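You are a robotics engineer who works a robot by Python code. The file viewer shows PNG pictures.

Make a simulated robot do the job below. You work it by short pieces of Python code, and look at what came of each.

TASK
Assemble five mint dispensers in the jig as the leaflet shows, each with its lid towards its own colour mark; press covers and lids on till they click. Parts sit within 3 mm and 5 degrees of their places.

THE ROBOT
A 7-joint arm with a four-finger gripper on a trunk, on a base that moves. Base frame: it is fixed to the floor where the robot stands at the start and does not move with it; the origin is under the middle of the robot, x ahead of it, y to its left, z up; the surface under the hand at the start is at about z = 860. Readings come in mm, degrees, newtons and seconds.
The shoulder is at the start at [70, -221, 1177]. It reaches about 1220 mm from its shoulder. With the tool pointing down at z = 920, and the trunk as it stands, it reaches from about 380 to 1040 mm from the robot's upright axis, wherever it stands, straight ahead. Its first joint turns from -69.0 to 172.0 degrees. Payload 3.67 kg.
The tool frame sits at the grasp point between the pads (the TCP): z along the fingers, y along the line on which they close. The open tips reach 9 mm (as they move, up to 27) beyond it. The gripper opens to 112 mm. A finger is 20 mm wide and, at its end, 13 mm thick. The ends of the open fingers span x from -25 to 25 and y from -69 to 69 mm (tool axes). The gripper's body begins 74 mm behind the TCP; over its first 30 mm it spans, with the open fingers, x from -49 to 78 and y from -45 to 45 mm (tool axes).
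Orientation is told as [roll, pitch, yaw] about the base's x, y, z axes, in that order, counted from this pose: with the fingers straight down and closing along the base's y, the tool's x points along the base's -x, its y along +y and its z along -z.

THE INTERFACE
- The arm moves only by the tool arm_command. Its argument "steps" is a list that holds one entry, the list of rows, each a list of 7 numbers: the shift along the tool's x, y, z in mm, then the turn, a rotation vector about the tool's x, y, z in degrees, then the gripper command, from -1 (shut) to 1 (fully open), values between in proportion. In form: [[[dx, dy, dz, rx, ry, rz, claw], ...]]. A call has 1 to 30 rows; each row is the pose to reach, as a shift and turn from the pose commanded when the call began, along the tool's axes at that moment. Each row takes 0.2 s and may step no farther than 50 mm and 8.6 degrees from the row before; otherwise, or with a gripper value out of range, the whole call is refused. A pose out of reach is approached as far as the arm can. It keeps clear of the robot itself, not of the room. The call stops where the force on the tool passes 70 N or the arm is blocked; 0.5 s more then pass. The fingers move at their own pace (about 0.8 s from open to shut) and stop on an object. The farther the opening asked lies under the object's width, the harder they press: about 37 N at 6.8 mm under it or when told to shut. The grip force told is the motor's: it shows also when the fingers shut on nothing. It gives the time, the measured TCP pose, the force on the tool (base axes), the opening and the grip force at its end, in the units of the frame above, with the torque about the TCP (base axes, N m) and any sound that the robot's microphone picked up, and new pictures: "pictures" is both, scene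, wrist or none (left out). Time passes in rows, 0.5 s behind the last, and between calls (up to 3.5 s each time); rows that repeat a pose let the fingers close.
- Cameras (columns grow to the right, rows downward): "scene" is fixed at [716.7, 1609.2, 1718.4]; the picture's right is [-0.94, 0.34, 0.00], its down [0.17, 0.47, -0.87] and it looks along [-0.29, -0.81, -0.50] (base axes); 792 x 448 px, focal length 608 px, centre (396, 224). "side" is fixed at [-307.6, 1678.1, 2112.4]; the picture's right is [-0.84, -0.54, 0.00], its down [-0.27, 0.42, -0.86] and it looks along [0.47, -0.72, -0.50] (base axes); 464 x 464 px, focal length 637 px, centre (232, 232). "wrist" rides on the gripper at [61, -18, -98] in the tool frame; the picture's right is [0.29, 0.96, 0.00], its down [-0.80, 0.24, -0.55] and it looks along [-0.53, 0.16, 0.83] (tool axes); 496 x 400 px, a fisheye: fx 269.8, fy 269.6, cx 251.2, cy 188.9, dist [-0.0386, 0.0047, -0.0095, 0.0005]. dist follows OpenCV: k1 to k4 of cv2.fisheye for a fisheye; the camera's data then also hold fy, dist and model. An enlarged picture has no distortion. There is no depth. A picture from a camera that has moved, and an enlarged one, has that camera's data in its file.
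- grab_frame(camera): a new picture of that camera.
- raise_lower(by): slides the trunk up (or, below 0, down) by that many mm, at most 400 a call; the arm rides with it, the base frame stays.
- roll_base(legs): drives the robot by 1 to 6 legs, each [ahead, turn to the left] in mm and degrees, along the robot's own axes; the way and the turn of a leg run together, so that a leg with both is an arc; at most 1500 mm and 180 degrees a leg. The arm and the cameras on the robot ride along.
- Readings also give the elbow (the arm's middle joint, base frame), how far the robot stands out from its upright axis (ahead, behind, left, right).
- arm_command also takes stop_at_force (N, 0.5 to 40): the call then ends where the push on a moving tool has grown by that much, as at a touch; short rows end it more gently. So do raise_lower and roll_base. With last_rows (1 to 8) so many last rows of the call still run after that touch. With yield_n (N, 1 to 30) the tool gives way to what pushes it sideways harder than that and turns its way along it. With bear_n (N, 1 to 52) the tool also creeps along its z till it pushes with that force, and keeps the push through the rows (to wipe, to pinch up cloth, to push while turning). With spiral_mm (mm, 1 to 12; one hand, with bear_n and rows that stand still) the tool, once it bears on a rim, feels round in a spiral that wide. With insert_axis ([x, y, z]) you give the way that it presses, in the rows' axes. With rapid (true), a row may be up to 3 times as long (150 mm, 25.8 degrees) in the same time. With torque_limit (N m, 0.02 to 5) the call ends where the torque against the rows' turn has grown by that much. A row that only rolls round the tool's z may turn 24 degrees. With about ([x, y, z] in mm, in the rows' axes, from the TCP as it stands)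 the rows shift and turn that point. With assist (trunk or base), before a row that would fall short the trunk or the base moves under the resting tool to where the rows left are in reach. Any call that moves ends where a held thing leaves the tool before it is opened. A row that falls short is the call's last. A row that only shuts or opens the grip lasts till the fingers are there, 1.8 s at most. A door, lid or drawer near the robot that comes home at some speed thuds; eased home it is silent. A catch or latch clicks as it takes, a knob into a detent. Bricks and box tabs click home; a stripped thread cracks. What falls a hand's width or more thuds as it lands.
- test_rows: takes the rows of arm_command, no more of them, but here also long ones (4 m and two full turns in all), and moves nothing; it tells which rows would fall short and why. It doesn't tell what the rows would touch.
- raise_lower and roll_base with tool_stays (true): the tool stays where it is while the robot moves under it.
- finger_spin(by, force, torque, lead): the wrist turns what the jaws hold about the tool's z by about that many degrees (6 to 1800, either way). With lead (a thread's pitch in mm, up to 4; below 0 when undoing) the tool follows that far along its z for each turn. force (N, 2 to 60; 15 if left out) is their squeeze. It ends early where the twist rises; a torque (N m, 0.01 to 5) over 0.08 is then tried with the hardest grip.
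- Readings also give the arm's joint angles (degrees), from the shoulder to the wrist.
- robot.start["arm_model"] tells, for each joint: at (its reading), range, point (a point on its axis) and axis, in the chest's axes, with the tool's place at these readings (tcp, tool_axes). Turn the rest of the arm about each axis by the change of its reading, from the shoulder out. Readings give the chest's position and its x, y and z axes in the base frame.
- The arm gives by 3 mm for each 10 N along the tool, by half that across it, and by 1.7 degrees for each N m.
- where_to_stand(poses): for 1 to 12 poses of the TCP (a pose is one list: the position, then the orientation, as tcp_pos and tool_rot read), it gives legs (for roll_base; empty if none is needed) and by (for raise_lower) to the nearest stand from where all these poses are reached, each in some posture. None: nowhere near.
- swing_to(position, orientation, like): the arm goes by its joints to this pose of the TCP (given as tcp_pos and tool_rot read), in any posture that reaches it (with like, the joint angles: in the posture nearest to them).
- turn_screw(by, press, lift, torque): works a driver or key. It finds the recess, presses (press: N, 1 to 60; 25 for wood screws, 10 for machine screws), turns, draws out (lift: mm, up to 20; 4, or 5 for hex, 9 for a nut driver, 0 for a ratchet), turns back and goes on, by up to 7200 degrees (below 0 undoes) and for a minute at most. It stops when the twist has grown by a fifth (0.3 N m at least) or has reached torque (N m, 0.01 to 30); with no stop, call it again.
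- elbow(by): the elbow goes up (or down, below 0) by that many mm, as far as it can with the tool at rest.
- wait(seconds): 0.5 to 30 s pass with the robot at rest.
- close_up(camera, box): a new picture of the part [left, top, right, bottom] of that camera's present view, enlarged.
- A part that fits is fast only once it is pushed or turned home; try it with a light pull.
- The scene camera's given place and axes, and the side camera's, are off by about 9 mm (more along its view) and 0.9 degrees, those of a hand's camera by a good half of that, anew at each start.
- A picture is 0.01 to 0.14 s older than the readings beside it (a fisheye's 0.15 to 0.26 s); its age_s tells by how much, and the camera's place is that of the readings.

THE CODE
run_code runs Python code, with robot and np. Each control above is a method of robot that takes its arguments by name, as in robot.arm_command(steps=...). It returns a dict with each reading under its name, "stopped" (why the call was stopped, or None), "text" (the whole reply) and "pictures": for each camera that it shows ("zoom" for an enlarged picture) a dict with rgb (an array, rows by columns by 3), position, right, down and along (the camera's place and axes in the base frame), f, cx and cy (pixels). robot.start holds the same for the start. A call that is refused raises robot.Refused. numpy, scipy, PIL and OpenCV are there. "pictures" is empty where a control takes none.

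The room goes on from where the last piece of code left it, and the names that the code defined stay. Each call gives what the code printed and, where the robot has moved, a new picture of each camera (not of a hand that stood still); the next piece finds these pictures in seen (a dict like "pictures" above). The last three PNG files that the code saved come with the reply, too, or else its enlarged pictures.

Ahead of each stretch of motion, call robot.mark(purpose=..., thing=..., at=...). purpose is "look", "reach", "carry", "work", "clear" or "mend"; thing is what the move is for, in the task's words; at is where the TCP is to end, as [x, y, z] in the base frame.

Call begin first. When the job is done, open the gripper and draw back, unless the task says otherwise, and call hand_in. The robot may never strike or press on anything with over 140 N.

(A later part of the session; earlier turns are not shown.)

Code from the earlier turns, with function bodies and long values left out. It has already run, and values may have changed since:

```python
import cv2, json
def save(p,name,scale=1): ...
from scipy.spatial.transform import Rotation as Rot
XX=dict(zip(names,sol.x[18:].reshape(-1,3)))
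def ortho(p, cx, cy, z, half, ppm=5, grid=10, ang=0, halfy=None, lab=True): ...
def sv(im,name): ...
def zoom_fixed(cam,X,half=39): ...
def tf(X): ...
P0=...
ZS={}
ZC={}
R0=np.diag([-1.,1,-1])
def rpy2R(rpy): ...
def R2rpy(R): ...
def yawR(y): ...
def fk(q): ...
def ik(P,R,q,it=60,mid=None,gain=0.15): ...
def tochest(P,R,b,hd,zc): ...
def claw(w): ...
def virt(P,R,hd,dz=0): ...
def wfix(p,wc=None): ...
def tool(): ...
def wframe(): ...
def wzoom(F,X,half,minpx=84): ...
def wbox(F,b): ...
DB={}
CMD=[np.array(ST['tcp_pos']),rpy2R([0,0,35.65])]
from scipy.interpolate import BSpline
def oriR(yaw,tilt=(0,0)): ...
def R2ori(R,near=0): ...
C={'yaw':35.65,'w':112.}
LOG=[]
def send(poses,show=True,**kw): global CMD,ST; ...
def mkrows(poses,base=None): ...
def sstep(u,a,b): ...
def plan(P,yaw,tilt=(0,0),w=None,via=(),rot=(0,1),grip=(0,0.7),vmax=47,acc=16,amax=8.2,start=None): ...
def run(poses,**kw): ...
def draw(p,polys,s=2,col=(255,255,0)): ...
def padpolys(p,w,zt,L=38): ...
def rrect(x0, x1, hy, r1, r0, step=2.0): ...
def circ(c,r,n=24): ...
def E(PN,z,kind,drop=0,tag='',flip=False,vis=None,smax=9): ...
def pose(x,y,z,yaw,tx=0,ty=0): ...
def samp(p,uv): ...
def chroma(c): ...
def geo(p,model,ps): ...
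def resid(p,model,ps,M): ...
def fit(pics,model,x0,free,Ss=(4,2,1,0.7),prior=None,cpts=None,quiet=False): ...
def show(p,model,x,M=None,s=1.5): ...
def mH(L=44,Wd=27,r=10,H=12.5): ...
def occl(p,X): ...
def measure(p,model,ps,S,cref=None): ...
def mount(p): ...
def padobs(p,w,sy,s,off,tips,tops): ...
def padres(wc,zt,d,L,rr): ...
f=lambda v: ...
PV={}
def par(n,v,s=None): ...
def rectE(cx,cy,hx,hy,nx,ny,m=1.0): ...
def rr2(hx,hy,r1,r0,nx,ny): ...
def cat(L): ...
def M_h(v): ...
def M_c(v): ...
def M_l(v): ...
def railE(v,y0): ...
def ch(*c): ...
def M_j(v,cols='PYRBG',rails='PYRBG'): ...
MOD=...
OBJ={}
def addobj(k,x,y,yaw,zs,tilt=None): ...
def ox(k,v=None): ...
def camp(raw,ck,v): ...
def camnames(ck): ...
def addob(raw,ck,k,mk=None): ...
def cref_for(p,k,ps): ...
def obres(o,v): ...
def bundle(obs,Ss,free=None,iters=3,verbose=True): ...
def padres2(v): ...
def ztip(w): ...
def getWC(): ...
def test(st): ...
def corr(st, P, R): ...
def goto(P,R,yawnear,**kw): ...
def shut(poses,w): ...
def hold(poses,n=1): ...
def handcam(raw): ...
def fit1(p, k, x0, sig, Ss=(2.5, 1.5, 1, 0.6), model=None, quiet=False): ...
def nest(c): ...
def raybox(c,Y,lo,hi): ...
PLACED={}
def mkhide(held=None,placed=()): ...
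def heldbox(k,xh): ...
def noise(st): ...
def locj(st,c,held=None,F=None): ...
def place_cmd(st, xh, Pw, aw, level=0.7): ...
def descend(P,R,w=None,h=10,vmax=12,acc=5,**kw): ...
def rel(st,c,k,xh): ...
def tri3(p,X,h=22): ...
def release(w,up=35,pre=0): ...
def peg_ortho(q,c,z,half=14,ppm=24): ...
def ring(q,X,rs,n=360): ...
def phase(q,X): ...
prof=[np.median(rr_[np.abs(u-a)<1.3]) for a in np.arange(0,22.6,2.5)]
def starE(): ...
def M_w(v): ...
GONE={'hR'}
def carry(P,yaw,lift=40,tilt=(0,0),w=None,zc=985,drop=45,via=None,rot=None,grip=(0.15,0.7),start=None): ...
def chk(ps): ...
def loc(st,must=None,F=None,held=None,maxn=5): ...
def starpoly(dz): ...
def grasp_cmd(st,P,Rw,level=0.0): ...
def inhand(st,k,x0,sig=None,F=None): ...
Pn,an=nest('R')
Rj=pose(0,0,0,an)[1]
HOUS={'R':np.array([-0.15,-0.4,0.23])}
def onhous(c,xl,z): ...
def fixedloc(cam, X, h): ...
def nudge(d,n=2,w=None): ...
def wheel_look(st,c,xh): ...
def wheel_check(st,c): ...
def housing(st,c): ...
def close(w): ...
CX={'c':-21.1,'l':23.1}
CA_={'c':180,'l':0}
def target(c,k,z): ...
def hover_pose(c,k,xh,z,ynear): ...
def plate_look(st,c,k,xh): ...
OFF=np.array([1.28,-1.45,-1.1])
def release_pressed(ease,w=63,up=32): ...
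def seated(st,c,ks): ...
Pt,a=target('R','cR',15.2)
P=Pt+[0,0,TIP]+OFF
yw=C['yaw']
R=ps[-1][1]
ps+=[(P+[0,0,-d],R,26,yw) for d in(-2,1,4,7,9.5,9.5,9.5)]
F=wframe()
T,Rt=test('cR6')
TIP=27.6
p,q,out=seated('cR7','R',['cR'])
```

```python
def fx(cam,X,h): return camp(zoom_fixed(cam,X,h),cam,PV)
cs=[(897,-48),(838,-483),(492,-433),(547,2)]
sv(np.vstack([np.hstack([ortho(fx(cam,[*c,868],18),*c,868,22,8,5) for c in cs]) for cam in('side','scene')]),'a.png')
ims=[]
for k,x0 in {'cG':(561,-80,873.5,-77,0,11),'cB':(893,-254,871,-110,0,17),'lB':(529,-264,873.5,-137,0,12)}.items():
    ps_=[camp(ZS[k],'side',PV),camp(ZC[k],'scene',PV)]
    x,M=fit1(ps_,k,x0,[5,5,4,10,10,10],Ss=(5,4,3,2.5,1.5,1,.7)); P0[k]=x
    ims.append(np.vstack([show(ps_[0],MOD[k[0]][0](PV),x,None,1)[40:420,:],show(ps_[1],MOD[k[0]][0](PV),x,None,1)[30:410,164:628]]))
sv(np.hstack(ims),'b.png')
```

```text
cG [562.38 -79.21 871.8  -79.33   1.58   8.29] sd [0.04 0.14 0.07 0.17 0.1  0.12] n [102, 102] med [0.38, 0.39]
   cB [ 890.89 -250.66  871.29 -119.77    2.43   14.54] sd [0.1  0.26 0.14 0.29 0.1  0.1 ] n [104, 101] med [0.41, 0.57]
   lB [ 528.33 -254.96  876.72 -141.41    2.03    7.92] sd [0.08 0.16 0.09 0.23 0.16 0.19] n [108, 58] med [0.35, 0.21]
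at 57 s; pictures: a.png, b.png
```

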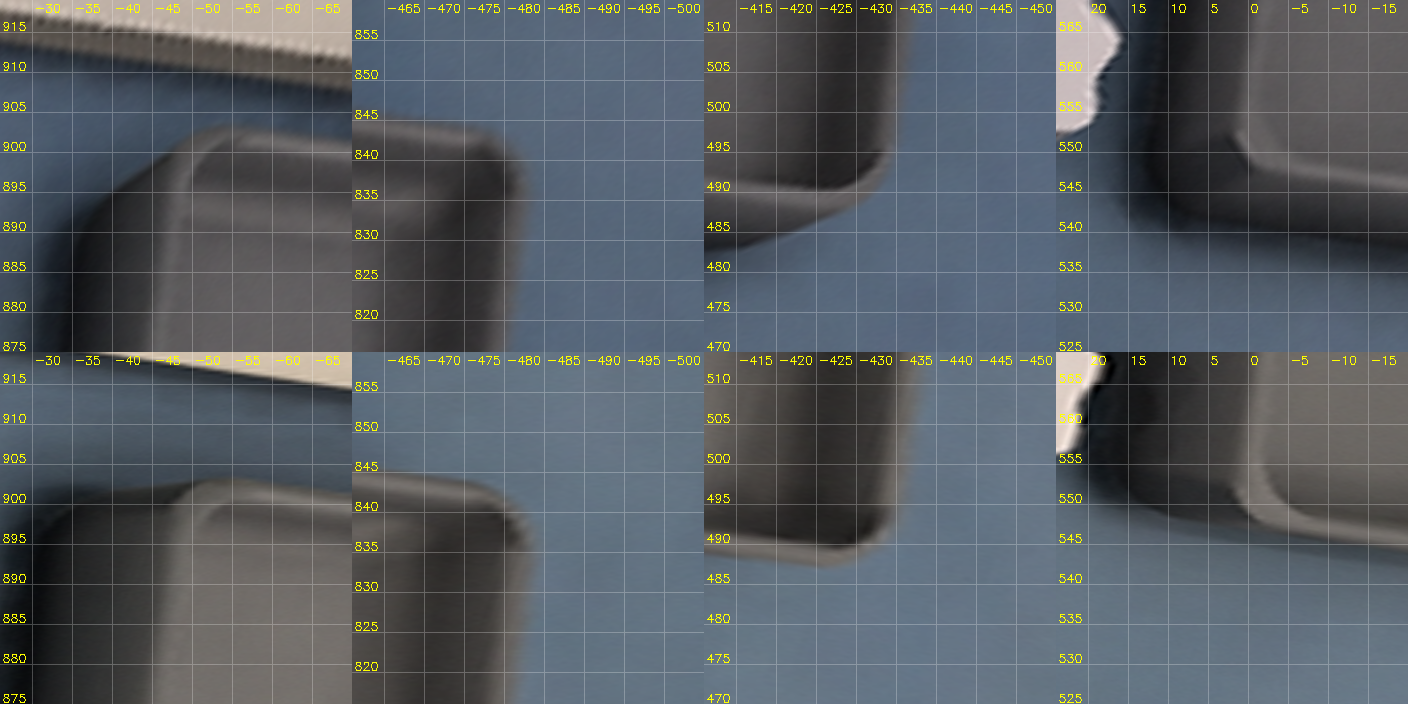

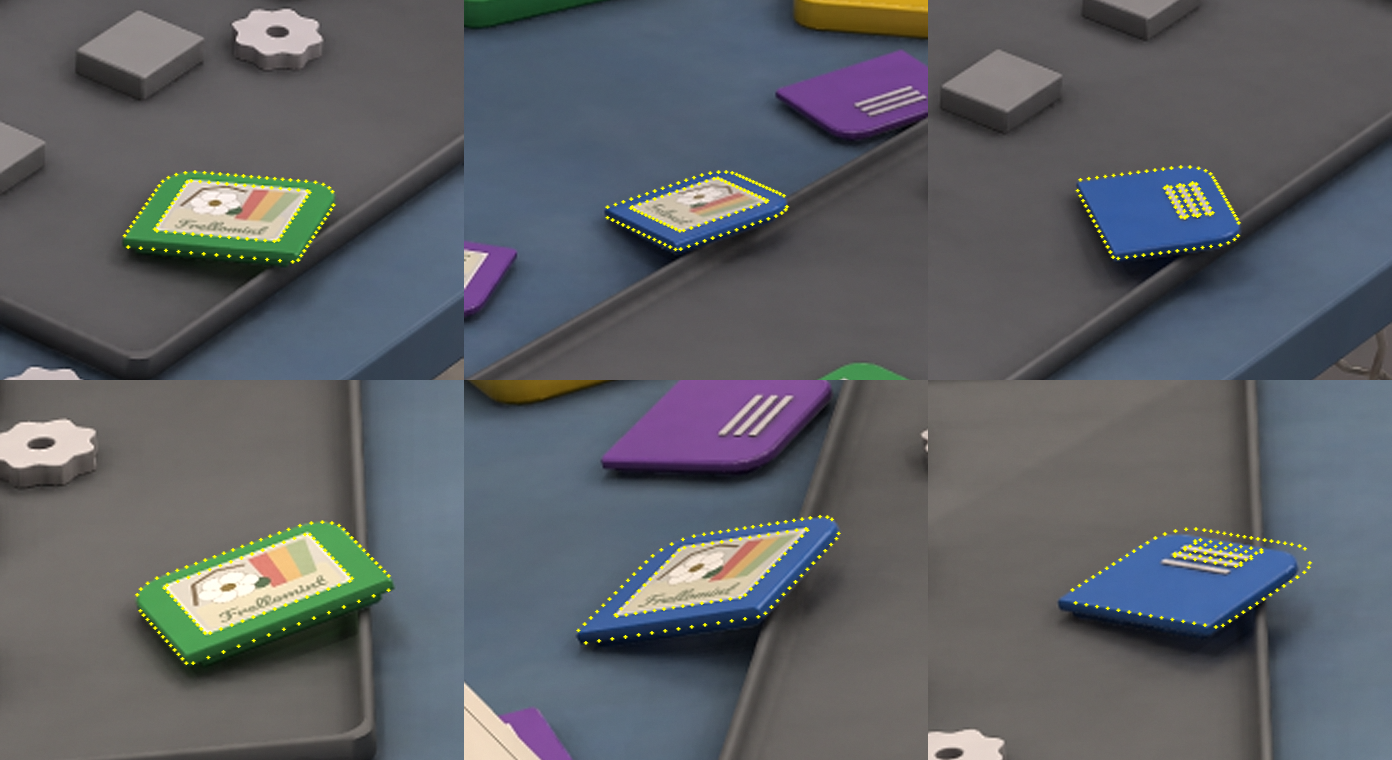

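```python
ps_=[camp(ZS['lB'],'side',PV),camp(ZC['lB'],'scene',PV),camp(DB['s']['lB'],'s',PV)]
x,M=fit1(ps_,'lB',(531,-264,872,-141,1.2,8.5),[5,5,3,10,5,5],Ss=(4,3,2.5,1.5,1,.7)); P0['lB']=x
for k in('cG','cB','lB'):
    x=P0[k]; addobj(k,x[0],x[1],x[3],x[2],tilt=x[4:]); addob(ZS[k],'side',k); addob(ZC[k],'scene',k)
addob(DB['s']['lB'],'s','lB')
TRAY=np.array([(904,-48),(842.5,-482),(486,-432),(547,3)],float)
PEDS=[XX[n][:2]+[2.3,-3] for n in XX if n[0] in 'ab']
def outline(k):
    t,R=pose(*ox(k))
    if k[0]=='w':
        a=np.arange(0,360,5.); r=np.interp(np.abs((a+22.5)%45-22.5),np.arange(0,22.6,2.5),prof); P=np.c_[r*np.cos(np.radians(a)),r*np.sin(np.radians(a))]
    else:
        P=rr2(*{'h':(44,27,10,10),'c':(22.9,27,10,0),'l':(20.9,27,10,0)}[k[0]],12,12)[0]
        if k[0]!='h': L={'c':22.9,'l':20.9}[k[0]]; P=np.r_[P,[(-L,27),(-L,-27)]]
        P=P[np.argsort(np.arctan2(P[:,1],P[:,0]))]
    return t+np.c_[P,np.zeros(len(P))]@R.T
def fingers(T,R,w):
    return [T+np.array([[x0,s*w/2,ztip(w)],[x1,s*w/2,ztip(w)],[x1,s*(w/2+13),ztip(w)],[x0,s*(w/2+13),ztip(w)]])@R.T for s in(1,-1) for x0,x1 in((5,25),(-25,-5))]
def mapview(k,T,R,w,half=70,s=2.6):
    c=ox(k)[:2]; n=int(2*half*s); im=np.full((n,n,3),40,np.uint8)
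    def px(P): return np.round(np.c_[(c[1]-P[:,1]+half)*s,(c[0]-P[:,0]+half)*s]*16).astype(np.int32)
    cv2.polylines(im,[px(TRAY-np.array([(1.5,2),(2,-1.5),(-1.5,-2),(-2,1.5)]))],True,(150,150,150),int(3.5*s),cv2.LINE_AA,4)
    Rp=pose(0,0,0,-8.15)[1][:2,:2]
    for p_ in PEDS: cv2.fillPoly(im,[px(p_+np.array([(15,15),(15,-15),(-15,-15),(-15,15)])@Rp.T)],(170,170,170),cv2.LINE_AA,4)
    cv2.polylines(im,[px(np.array([(909,-118),(969,295),(1150,270),(1090,-144)],float))],True,(255,230,200),2,cv2.LINE_AA,4)
    for o in OBJ:
        if o in GONE or o=='j': continue
        cv2.fillPoly(im,[px(outline(o))],{'R':(200,50,50),'G':(50,170,70),'B':(50,100,220),'Y':(220,190,40),'P':(150,70,190)}.get(o[1],(240,240,240)),cv2.LINE_AA,4)
    for f in fingers(T,R,w): cv2.polylines(im,[px(f)],True,(0,255,255),1,cv2.LINE_AA,4)
    cv2.circle(im,tuple(int(v) for v in px((T+R@[61,-18,-98])[None])[0]),60,(255,0,255),-1,cv2.LINE_AA,4)
    cv2.putText(im,k,(4,16),0,.6,(255,255,255),1); im[-1]=255; im[:,-1]=255; return im
def gpose(k,flip=0,dx=0,dy=0,depth=3.3,rot=0):
    t,R=pose(*ox(k)); Hd=R@pose(0,0,0,180*flip+rot)[1]; zt=26.9 if k[0]=='w' else 25.7
    return t+Hd@[dx,dy,zt-depth],Hd@R0
ims=[mapview(k,*gpose(k),62) for k in('lR','lG','lY','lP','lB','cY','cG','cB','cP')]+[mapview(k,*gpose(k,rot=r_),35) for k,r_ in(('w3',0),('w4',90),('wt',0))]
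sv(np.vstack([np.hstack(ims[i:i+4]) for i in(0,4,8)]),'a.png')
```

```text
lB [ 530.93 -261.43  872.29 -141.31    1.27    8.5 ] sd [0.04 0.04 0.03 0.14 0.1  0.11] n [108, 106, 110] med [0.2, 0.2, 0.09]
at 57 s; pictures: a.png
```

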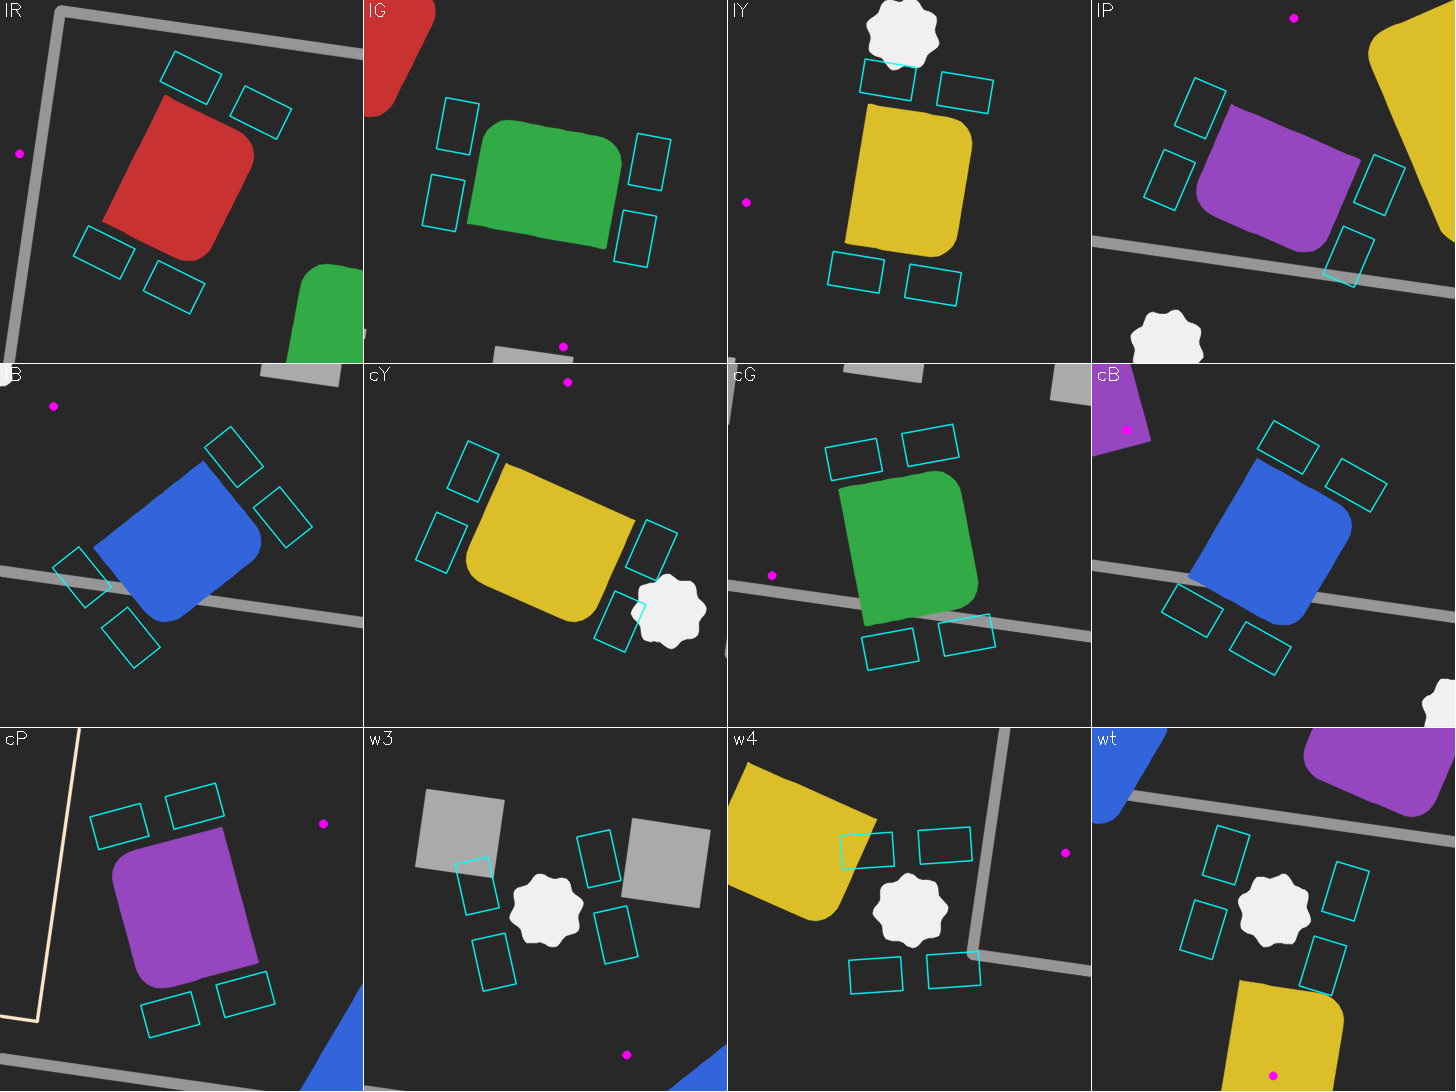

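```python
def plan(P,yaw,tilt=(0,0),w=None,via=(),rot=(0,1),grip=(0,0.7),vmax=47,acc=16,amax=8.2,start=None,soft=False):
    if start is None: p0=CMD[0]; y0,t0=R2ori(CMD[1],C['yaw']); w0=C['w']
    else: p0=np.array(start[0]); y0,t0=R2ori(start[1],start[3]); w0=start[2]
    w=w0 if w is None else w
    cp=np.array([p0,*via,P],float); k=min(2,len(cp)-1)
    kn=np.r_[[0]*k,np.linspace(0,1,len(cp)-k+1),[1]*k]; pts=BSpline(kn,cp,k)(np.linspace(0,1,601))
    s=np.r_[0,np.cumsum(np.linalg.norm(np.diff(pts,axis=0),axis=1))]; L=s[-1]
    u=np.linspace(0,1,601)
    if L>1e-6: pts=np.stack([np.interp(u*L,s,pts[:,i]) for i in range(3)],1)
    f=sstep(u,*rot); ys=y0+(yaw-y0)*f; ts=t0+(np.array(tilt)-t0)*f[:,None]
    da=np.sqrt(np.diff(ys)**2+(np.diff(ts,axis=0)**2).sum(1))
    ds=np.maximum(L/600,da*vmax/amax); S=np.r_[0,np.cumsum(ds)]; T=S[-1]
    for n in range(1,80):
        j=np.arange(n)[::-1]; dec=np.array([2,6.5,15,28,42,60])[np.minimum(j,5)] if soft else acc*(j+0.6)
        v=np.minimum(vmax,np.minimum(acc*(np.arange(n)+0.8),dec))
        if v.sum()>=T: break
    uu=np.interp(np.cumsum(v)/v.sum()*T,S,u) if T>1e-6 else np.array([1.])
    out=[]
    for x in uu:
        g=sstep(x,*rot); yy=y0+(yaw-y0)*g
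        out.append((np.array([np.interp(x,u,pts[:,i]) for i in range(3)]),oriR(yy,t0+(np.array(tilt)-t0)*g),w0+(w-w0)*sstep(x,*grip),yy))
    return out
def carry(P,yaw,lift=40,tilt=(0,0),w=None,zc=985,drop=45,via=None,rot=None,grip=(0.15,0.7),start=None,holds=3,liftdir=None):
    p0=CMD[0] if start is None else np.array(start[0]); P=np.array(P,float)
    sh=np.array([184,-141.]); d=np.linalg.norm(P[:2]-p0[:2]); zc=max(zc,p0[2]+lift*.6,P[2]+drop)
    up=-oriR(yaw,tilt)[:,2]; ld=np.array([0,0,1.]) if liftdir is None else np.array(liftdir)
    vs=([p0+ld*lift*.5] if lift>30 else [])+([p0+ld*lift*1.2] if lift else [])
    if via is None:
        m=(p0[:2]+P[:2])/2; rm=np.linalg.norm(m-sh)
        if rm<480 and d>150: m=sh+(m-sh)/rm*(480+(480-rm))
        via=[[*m,zc]] if d>100 else []
    vs+=list(via)+[P+up*(drop+12),P+up*drop*.55]
    L=np.linalg.norm(np.diff(np.array([p0,*vs,P]),axis=0),axis=1).sum()*.95
    rot=rot or (min(.2,lift*.6/L),1-min(.3,(drop+15)/L))
    for vm,ac in((47,15),(49.5,20),(49.5,30)):
        ps=plan(P,yaw,tilt,w,via=vs,rot=rot,grip=grip,vmax=vm,acc=ac,amax=8.2 if vm==47 else 8.5,start=start,soft=True)
        if len(ps)<=30-holds: break
    return ps+[ps[-1]]*max(0,min(holds,30-len(ps)))
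def reach(k,name,yaw_near,w,above=1.5,lift=15,**kw):
    global GP
    g=dict(dx=0,dy=0,depth=3.0,rot=0); g.update({a:kw.pop(a) for a in list(kw) if a in g})
    best=None
    for flip in(0,1):
        T,R=gpose(k,flip,**g); y,t=R2ori(R,yaw_near)
        if best is None or abs(y-yaw_near)<abs(best[0]-yaw_near): best=(y,t,T,R,flip)
    y,t,T,R,flip=best; GP=(k,flip,g); print('grasp',T,y,t)
    ps=chk(carry(T-R[:,2]*above+OFF,y,lift=lift,tilt=t,w=w,**kw))
    robot.mark(purpose='reach',thing=name,at=list(map(float,T))); run(ps)
def miss(st):
    k,flip,g=GP; obs=loc(st,k); T,Rt=test(st); Tg,Rg=gpose(k,flip,**g); H=Rg@R0
    print('  miss (hand axes)',H.T@(Tg-T),'rot',H.T@Rot.from_matrix(Rg@Rt.T).as_rotvec(degrees=True))
    o=obs[0]; q=camp(o['raw'],st,PV); x1,M=fit1(q,k,ox(k),[2,2,2,2,2,2]); print('  free fit - map',x1-ox(k))
    p=dict(q); p['rgb']=show(q,o['fn'](PV),ox(k),o['M'],1); return Tg-T,p
reach('lR','red lid',-110,63)
d,p=miss('lRa'); sv(tri3(p,ox('lR')[:3]+[0,0,5],15),'a.png')
```

```text
grasp [836.46 -97.03 890.63] -116.41361885727062 [0. 0.]
t 61.5 n 20 tcp [835.8, -97.3, 891.9] [0.0, -0.1, -116.3] cmd-meas [ 1.94 -1.18 -0.87] F [-0.3, -0.3, 1.1] T [-0.02, 0.0, 0.06] w 63.6 0.2 q [133  10 -33 107  33 -32  93] | mean force: [0.34, 0.1, -0.39] joints allow a turn about the tool's z of: [100.0, -340.0]
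[('lRa', 'lR', 110, 0.29), ('lRa', 'cP', 50, 0.55)]
  T [836.29 -97.82 890.73] [   0.18   -0.21 -116.36] cmd-T [ 1.45 -0.66  0.3 ] read-T [-0.49  0.52  1.17] noise [-0.27 -0.71 -0.55 -0.03 -0.03  0.1 ] sd [0.13 0.12 0.14]
  miss (hand axes) [-0.79 -0.19 -0.1 ] rot [-0.18  0.21 -0.02]
   lR [ 836.46  -96.96  868.05 -116.23    0.09   -0.21] sd [0.05 0.08 0.18 0.17 0.34 0.33] n [110] med [0.22]
  free fit - map [ 0.    0.06  0.12  0.15  0.09 -0.21]
at 62 s; pictures: scene, wrist, side, a.png
```

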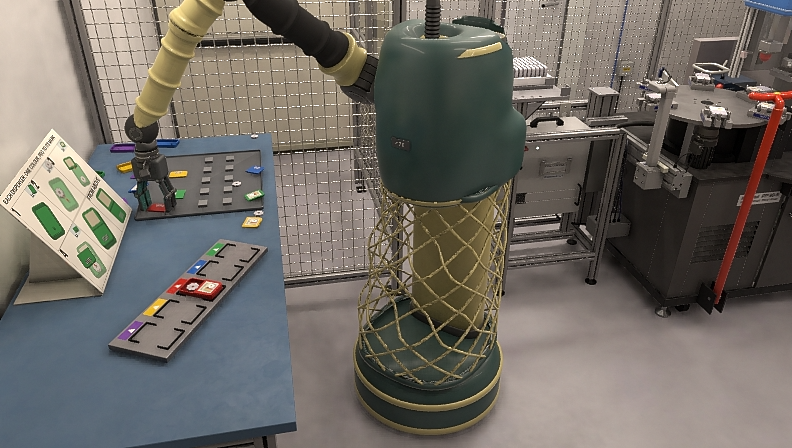

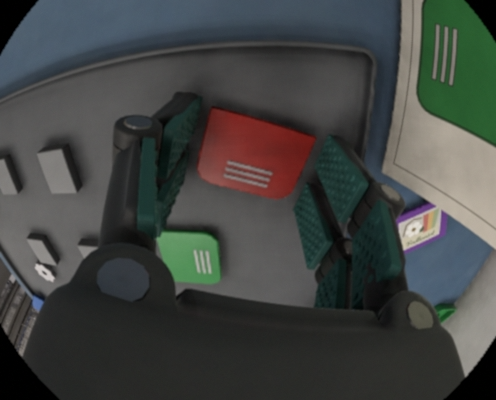

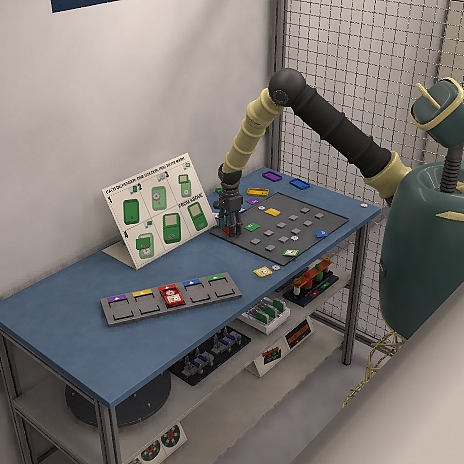

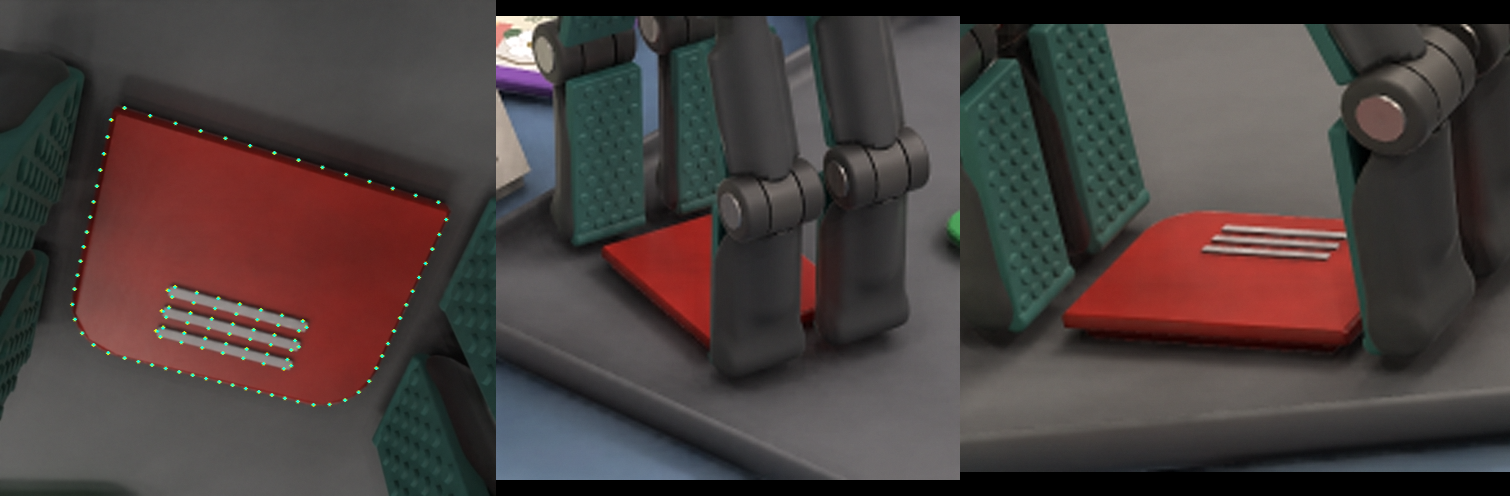

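```python
def grip_after(d,w):
    d=np.array(d,float); P=CMD[0]+d; yw=C['yaw']
    if np.linalg.norm(d)<0.5: return close(w)
    return [(CMD[0]+d*.6,CMD[1],C['w'],yw),(P,CMD[1],C['w'],yw),(P,CMD[1],C['w'],yw),(P,CMD[1],w,yw)]
H=gpose('lR')[1]@R0
run(grip_after(d+H@[4.8,0,0.1],48)); GONE.add('lR')
xh,im,p=inhand('lRb','lR',[-4.8,0,-22.7,0,0,0])
p2=dict(p); p2['rgb']=im; sv(tri3(p2,ox('lR')[:3]+[0,0,5],15),'a.png')
```

```text
t 62.9 n 4 tcp [834.5, -100.2, 892.2] [0.0, -0.1, -116.3] cmd-meas [ 1.29 -1.78 -1.17] F [0.8, 0.7, 1.1] T [0.0, 0.01, -0.01] w 53.8 29.2 q [134  10 -33 107  33 -32  93] | mean force: [-0.24, 0.0, 0.23] joints allow a turn about the tool's z of: [100.0, -340.0]
   lR [ -5.08  -0.1  -22.75  -0.11  -0.38   0.79] sd [0.14 0.1  0.36 0.24 0.5  0.51] n [84] med [0.31]
at 63 s; pictures: scene, wrist, side, a.png
```

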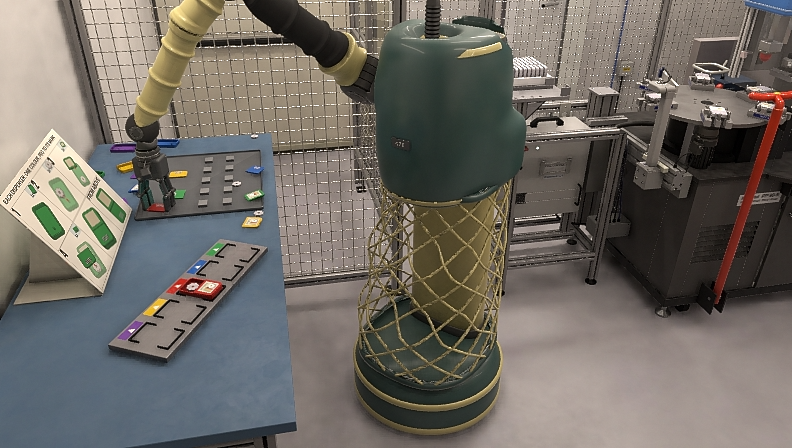

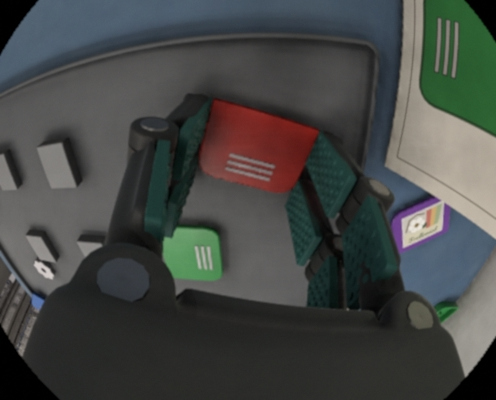

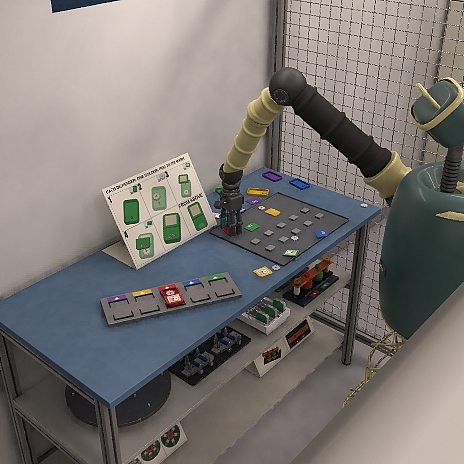

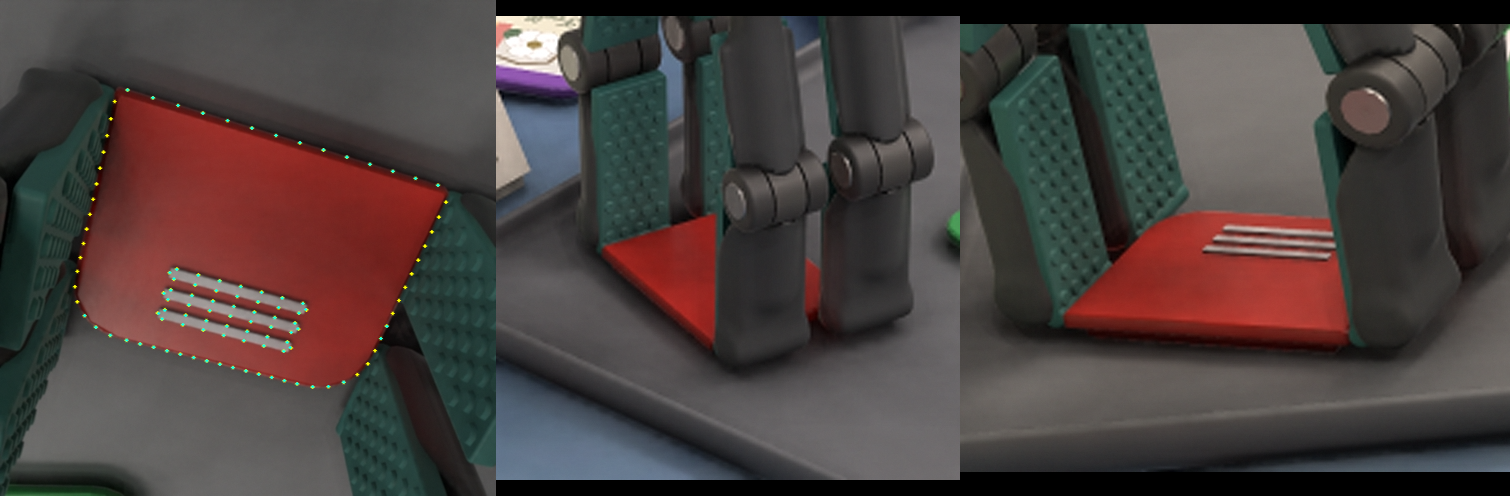

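```python
HOUS['R']=np.array([0.0,0.2,-0.2]); SEAT=15.3
P,yw=hover_pose('R','lR',xh,SEAT+7,-36); print(P,yw)
ps=chk(carry(P,yw,lift=40))
robot.mark(purpose='carry',thing='red lid',at=list(map(float,P-OFF-[0,0,6])))
run(ps)
def cover_pose(st,c,held=None):
    F=DB[st]['F']; Pn,an=nest(c); Rj=pose(0,0,0,an)[1]; Pt,a=target(c,'c',SEAT); p=wzoom(F,Pt,36)
    if held is not None: p['hide']=mkhide(held)
    q=camp(p,st,PV); m=M_c(PV)[1:]
    x,M=fit1(q,'c'+c,[*Pt,a,0,0],[1.5,1.5,.25,1.5,.2,.2],model=m)
    ah=(x[3]-180-an+180)%360-180; h=Rj.T@(x[:3]-Pn); h=np.array([h[0]-CX['c'],h[1]-CX['c']*np.radians(ah),ah]); print('  housing by cover',h)
    return h,show(q,m,x,M,1)
def plate_look(st,c,k,xh,refit=True):
    x2,im,p=inhand(st,k,xh,[.5,.2,.5,.5,.5,.5]); xh=x2 if refit else xh
    locj(st,c,heldbox(k,xh),DB[st]['F']); e=rel(st,c,k,xh)
    if k[0]=='l':
        hb=heldbox(k,xh); h,im2=cover_pose(st,c,((hb[0][0]+1.5,hb[0][1],hb[0][2]+2),(hb[1][0]-1.5,hb[1][1],hb[1][2]))); HOUS[c]=h; sv(im2,'b.png')
    Pn,an=nest(c); Pt,a=target(c,k,SEAT); tl=pose(0,0,0,an)[1].T@(Pt-Pn); print('  part - seat',e[:3]-tl,'yaw',(e[5]-(a-an)+180)%360-180)
    p2=dict(p); p2['rgb']=im; return xh,p2
xh2,p2=plate_look('lR1','R','lR',xh,False); sv(tri3(p2,target('R','lR',18)[0],14),'a.png')
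```

```text
[775.51 359.62 918.29] -36.620298910886845
t 67.0 n 20 tcp [773.1, 360.3, 918.7] [-0.2, -0.1, -36.6] cmd-meas [ 2.41 -0.68 -0.41] F [-0.8, 0.7, 0.0] T [-0.01, 0.01, 0.01] w 53.8 29.0 q [129 -10  -4  88  14 -42  67] | mean force: [0.18, -0.01, -0.59] joints allow a turn about the tool's z of: [60.0, -290.0]
   lR [ -5.05  -0.11 -23.02  -0.1   -0.41   0.81] sd [0.14 0.07 0.29 0.24 0.36 0.39] n [56] med [0.3]
[('lR1', 'j', 256, 0.25), ('lR1', 'j', 136, 0.17)]
  T [773.97 361.4  918.5 ] [ -0.06  -0.28 -36.63] cmd-T [ 1.54 -1.78 -0.21] read-T [-0.87 -1.1   0.2 ] noise [-1.05 -0.6  -0.08 -0.04  0.02  0.01]
  in nest frame [22.8   0.2  21.39 -0.44  0.51 -0.21]
   cR [734.63 390.4  889.53 143.25  -0.01   0.01] sd [0.03 0.03 0.13 0.11 0.19 0.19] n [52] med [0.03]
  housing by cover [ 0.    0.12 -0.22]
  part - seat [-0.3   0.17  6.09] yaw 0.006073929287538249
at 67 s; pictures: scene, wrist, side, b.png, a.png
```

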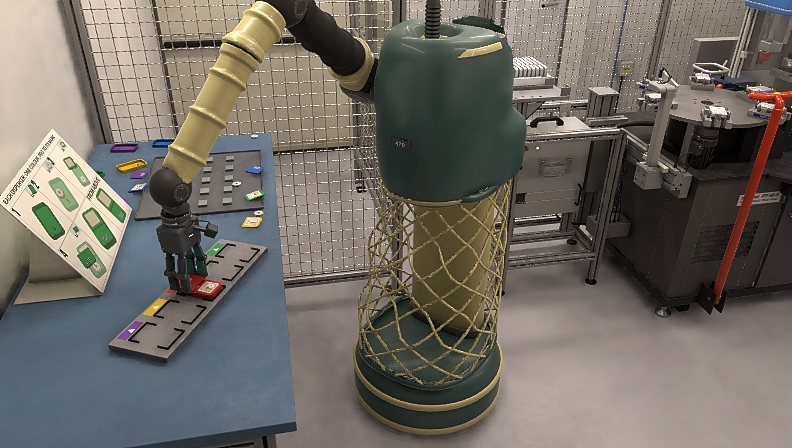

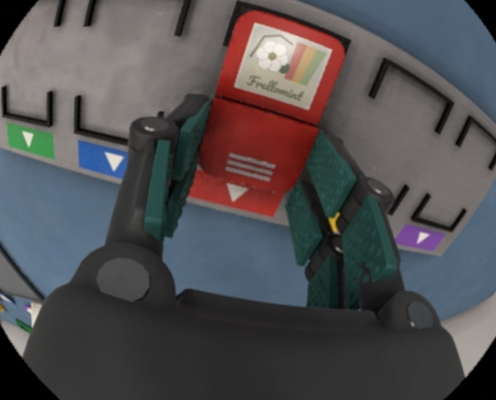

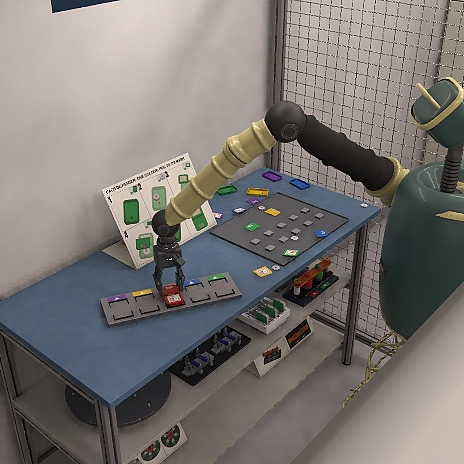

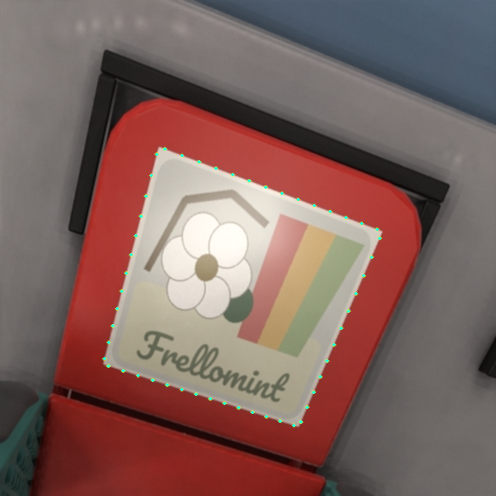

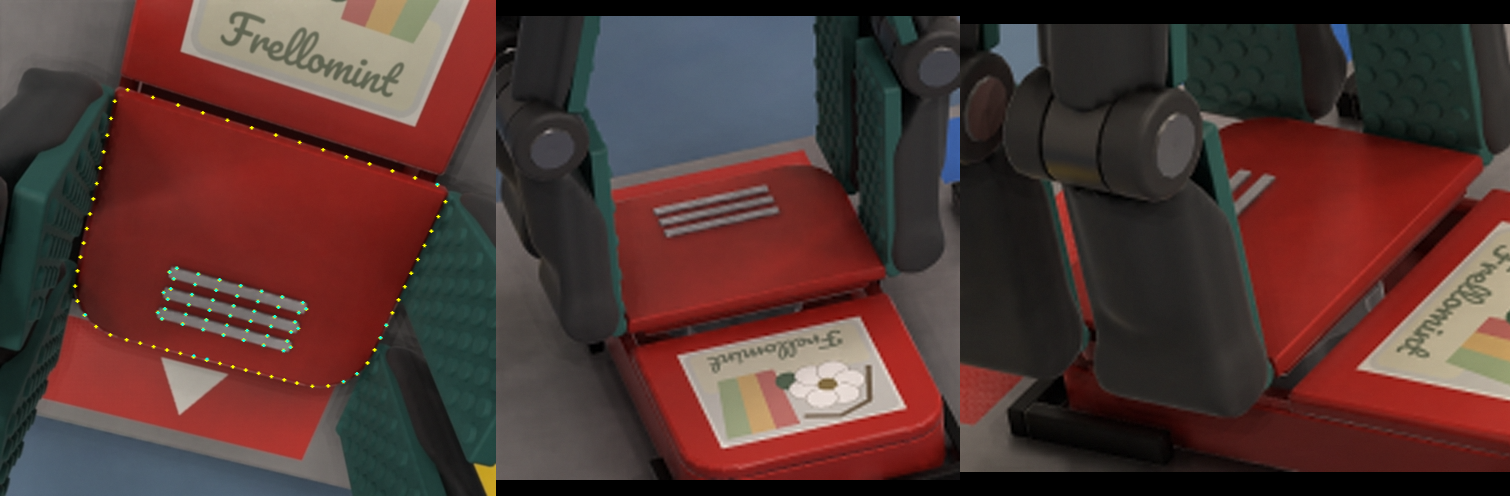

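```python
def lower_plate(st,c,k,xh,bias=0.15,dz=0.0):
    Pt,a=target(c,k,SEAT); Pt=Pt+pose(0,0,0,a)[1]@[bias,0,0]; P,R=place_cmd(st,xh,Pt,a,level=0.0); print('  shift',P-CMD[0]); h=CMD[0][2]-P[2]; w=C['w']; yw=C['yaw']
    hs=[h-.3,(h+4.2)/2,4.2] if np.linalg.norm((P-CMD[0])[:2])>.8 else [(h+4.2)/2]
    return [(P+[0,0,z],R,w,yw) for z in hs+[3,1.5,dz,dz,dz,dz]]
run(lower_plate('lR1','R','lR',xh))
xh2,p2=plate_look('lR2','R','lR',xh,False); sv(tri3(p2,target('R','lR',16)[0],14),'a.png')
```

```text
shift [ 0.26 -0.4  -6.09]
t 68.5 n 7 tcp [772.7, 359.4, 915.0] [-0.2, -0.1, -36.6] cmd-meas [ 3.07 -0.18 -2.8 ] F [0.6, -0.8, 2.6] T [-0.03, 0.03, 0.02] w 53.8 29.2 q [129 -10  -4  88  14 -42  67] | mean force: [0.28, -0.21, 1.76] joints allow a turn about the tool's z of: [60.0, -290.0]
   lR [ -4.47   0.03 -23.91   0.06   0.05   1.48] sd [0.11 0.08 0.26 0.21 0.35 0.33] n [82] med [0.4]
[('lR2', 'j', 245, 0.26), ('lR2', 'j', 136, 0.19)]
  T [773.72 360.51 913.79] [ -0.02  -0.21 -36.65] cmd-T [ 2.05 -1.29 -1.59] read-T [-1.02 -1.11  1.21] noise [-0.03  0.31 -0.23 -0.06  0.01  0.07]
  in nest frame [23.11 -0.64 16.68 -0.41  0.58 -0.23]
   cR [734.65 389.64 889.49 143.34  -0.01   0.02] sd [0.03 0.03 0.13 0.11 0.19 0.19] n [52] med [0.05]
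  housing by cover [ 0.46 -0.44 -0.13]
  part - seat [-0.46 -0.15  1.38] yaw -0.098659278482927
at 69 s; pictures: scene, wrist, side, b.png, a.png
```

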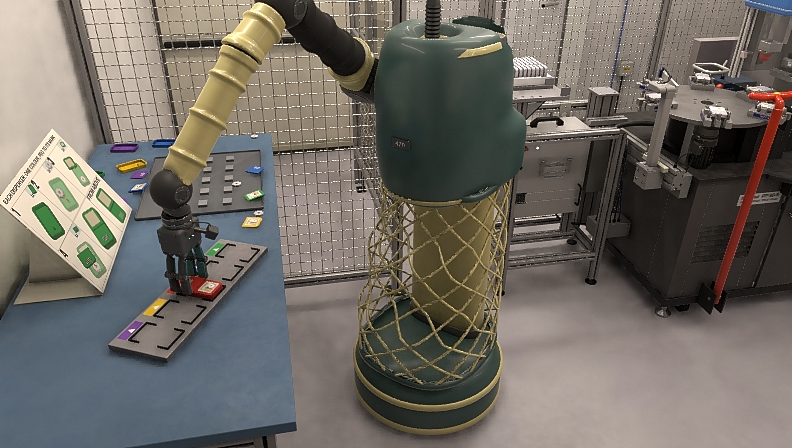

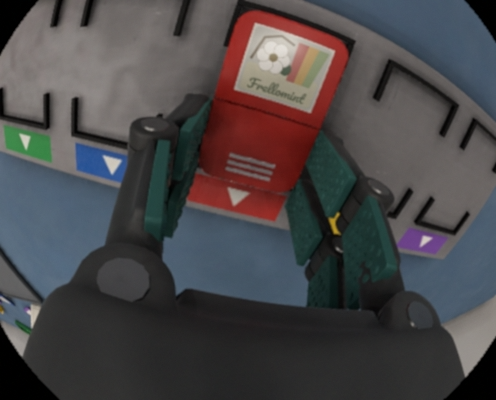

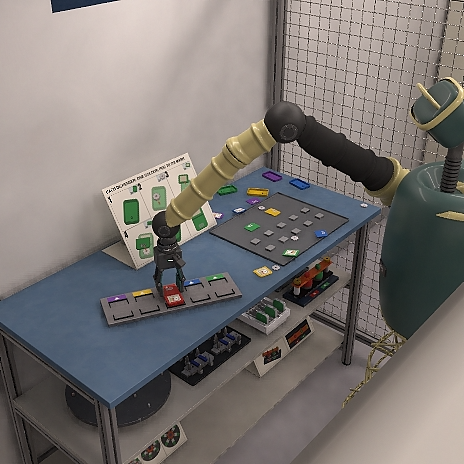

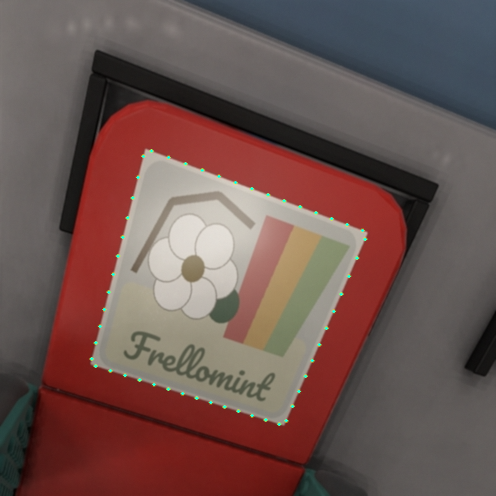

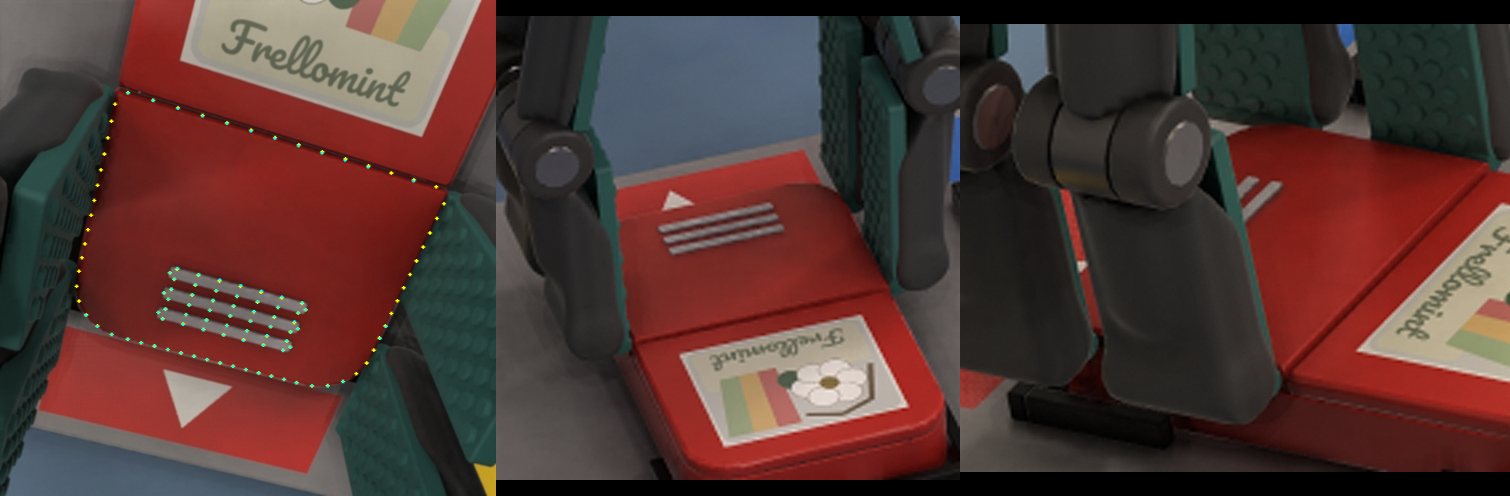

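```python
def press(c,k,name,push=10.0,wp=28):
    Pt,a=target(c,k,15.15); Pt=Pt+pose(0,0,0,a)[1]@[4.4 if k[0]=='l' else 0,0,0]; P=Pt+[0,0,TIP]+OFF
    P0_,R,yw=CMD[0].copy(),CMD[1],C['yaw']; up=P+[0,0,6.5]
    ps=[(P0_+[0,0,.8],R,61,yw),(P0_+[0,0,1.2],R,61,yw),((P0_+up)/2+[0,0,1],R,61,yw),(up,R,61,yw),(up+[0,0,.5],R,61,yw),(up+[0,0,.5],R,wp,yw)]
    ps+=[(P+[0,0,z],R,wp,yw) for z in(3.5,0.5,-2.5,-5.5,-8,-push,-push,-push)]
    robot.mark(purpose='work',thing=name,at=list(map(float,Pt+[0,0,TIP]))); run(ps)
def back(name,w,up=42):
    robot.mark(purpose='clear',thing=name,at=list(map(float,CMD[0]-OFF+[0,0,up])))
    run(hold(plan(CMD[0]+[0,0,up],C['yaw'],(0,0),w,grip=(.45,.8),vmax=20,acc=8,soft=True),1))
press('R','lR','red lid')
F=wframe(); locj('lR3','R',None,F); print('tcp above jig',test('lR3')[0][2]-Pn[2])
sv(tri3(wzoom(F,target('R','lR',15)[0],40),target('R','lR',15)[0],14),'a.png')
```

```text
t 72.3 n 14 tcp [773.8, 361.2, 919.0] [0.0, 0.0, -36.6] cmd-meas [  1.11  -2.03 -13.01] F [-2.0, -2.2, 26.0] T [0.0, 0.19, 0.01] w 28.3 0.3 q [129 -10  -4  87  15 -42  67] | mean force: [-1.61, -1.67, 25.75] joints allow a turn about the tool's z of: [60.0, -290.0] heard: snap
[('lR3', 'j', 286, 0.25), ('lR3', 'j', 167, 0.18)]
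  T [774.14 361.15 918.05] [  0.17  -0.12 -36.61] cmd-T [  0.77  -1.98 -12.06] read-T [-0.34  0.05  0.95] noise [ 0.92 -0.33 -0.03 -0.04 -0.04  0.04]
tcp above jig 43.70503641327775
at 72 s; pictures: scene, wrist, side, a.png
```

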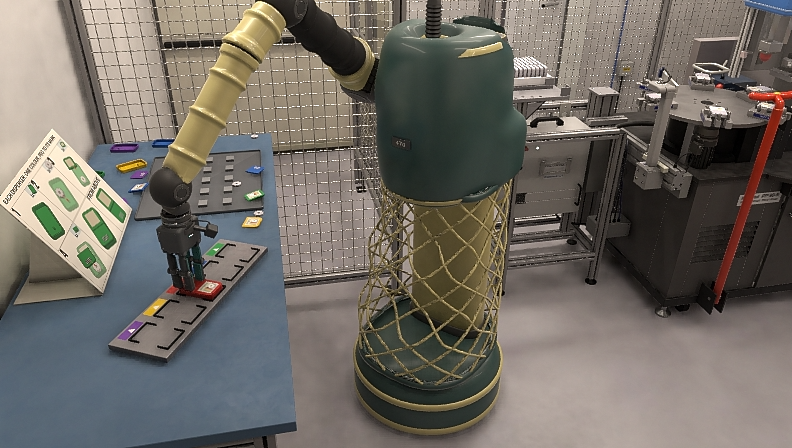

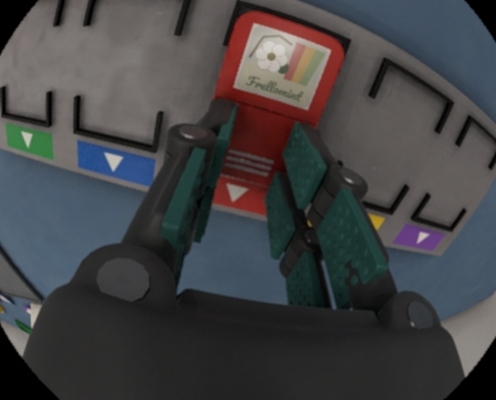

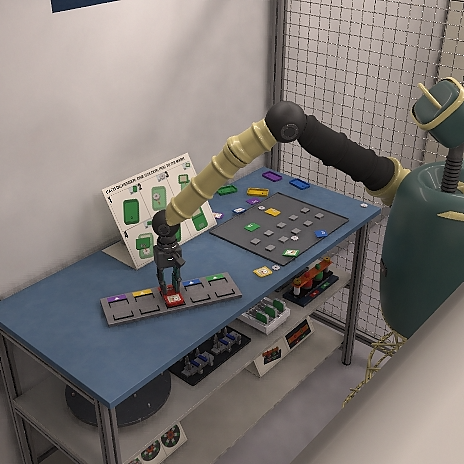

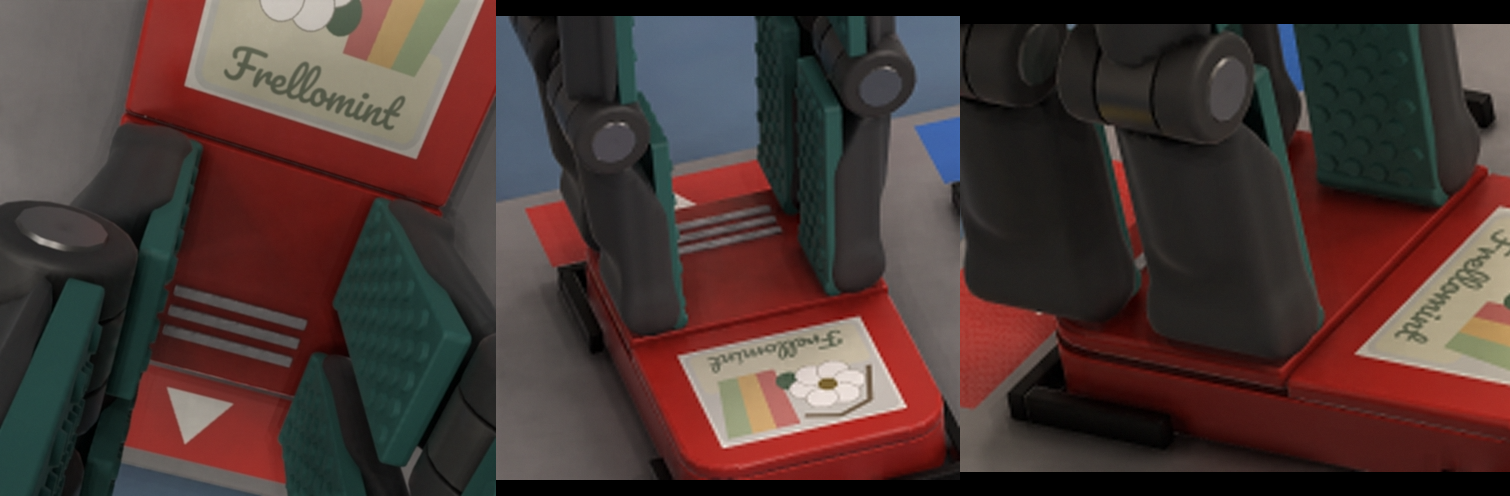

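```python
X=target('R','lR',14)[0]
a=zoom_fixed('side',X,12); b=zoom_fixed('scene',X+Rj@[-8,20,0],10)
sv(np.hstack([cv2.resize(a['rgb'][8:-8],None,fx=1.25,fy=1.25,interpolation=cv2.INTER_CUBIC),cv2.resize(b['rgb'],None,fx=1.25,fy=1.25,interpolation=cv2.INTER_CUBIC)]),'a.png')
p=wbox(F,[200,70,340,215]); save(p,'b.png',2); print(LOG[-1])
```

```text
clock: 72.3
tcp_pos: [773.8, 361.2, 919.0]
tool_rot: [0.0, 0.0, -36.6]
force: [-2.0, -2.2, 26.0]
mean force: [-1.61, -1.67, 25.75]
ft_torque: [0.0, 0.19, 0.01]
grip_width: 28.3
grasp_force: 0.3
joint angles: [128.7, -10.2, -4.3, 87.2, 14.6, -42.4, 66.6]
elbow: [480.7, 180.6, 1468.9]
joints allow a turn about the tool's z of: [60.0, -290.0]
trunk travel left (down, up): [-626.0, 214.0]
robot x, y, heading: [2.8, -2.4, 35.4]
stands out: [899.0, 280.0, 300.0, 300.0]
chest position: [-2.6, -2.3, 1178.0]
chest axes: [[0.8133, 0.5818, 0.0018], [-0.5818, 0.8133, -0.0001], [-0.0015, -0.0009, 1.0]]
heard: snap
at 72 s; pictures: a.png, b.png
```

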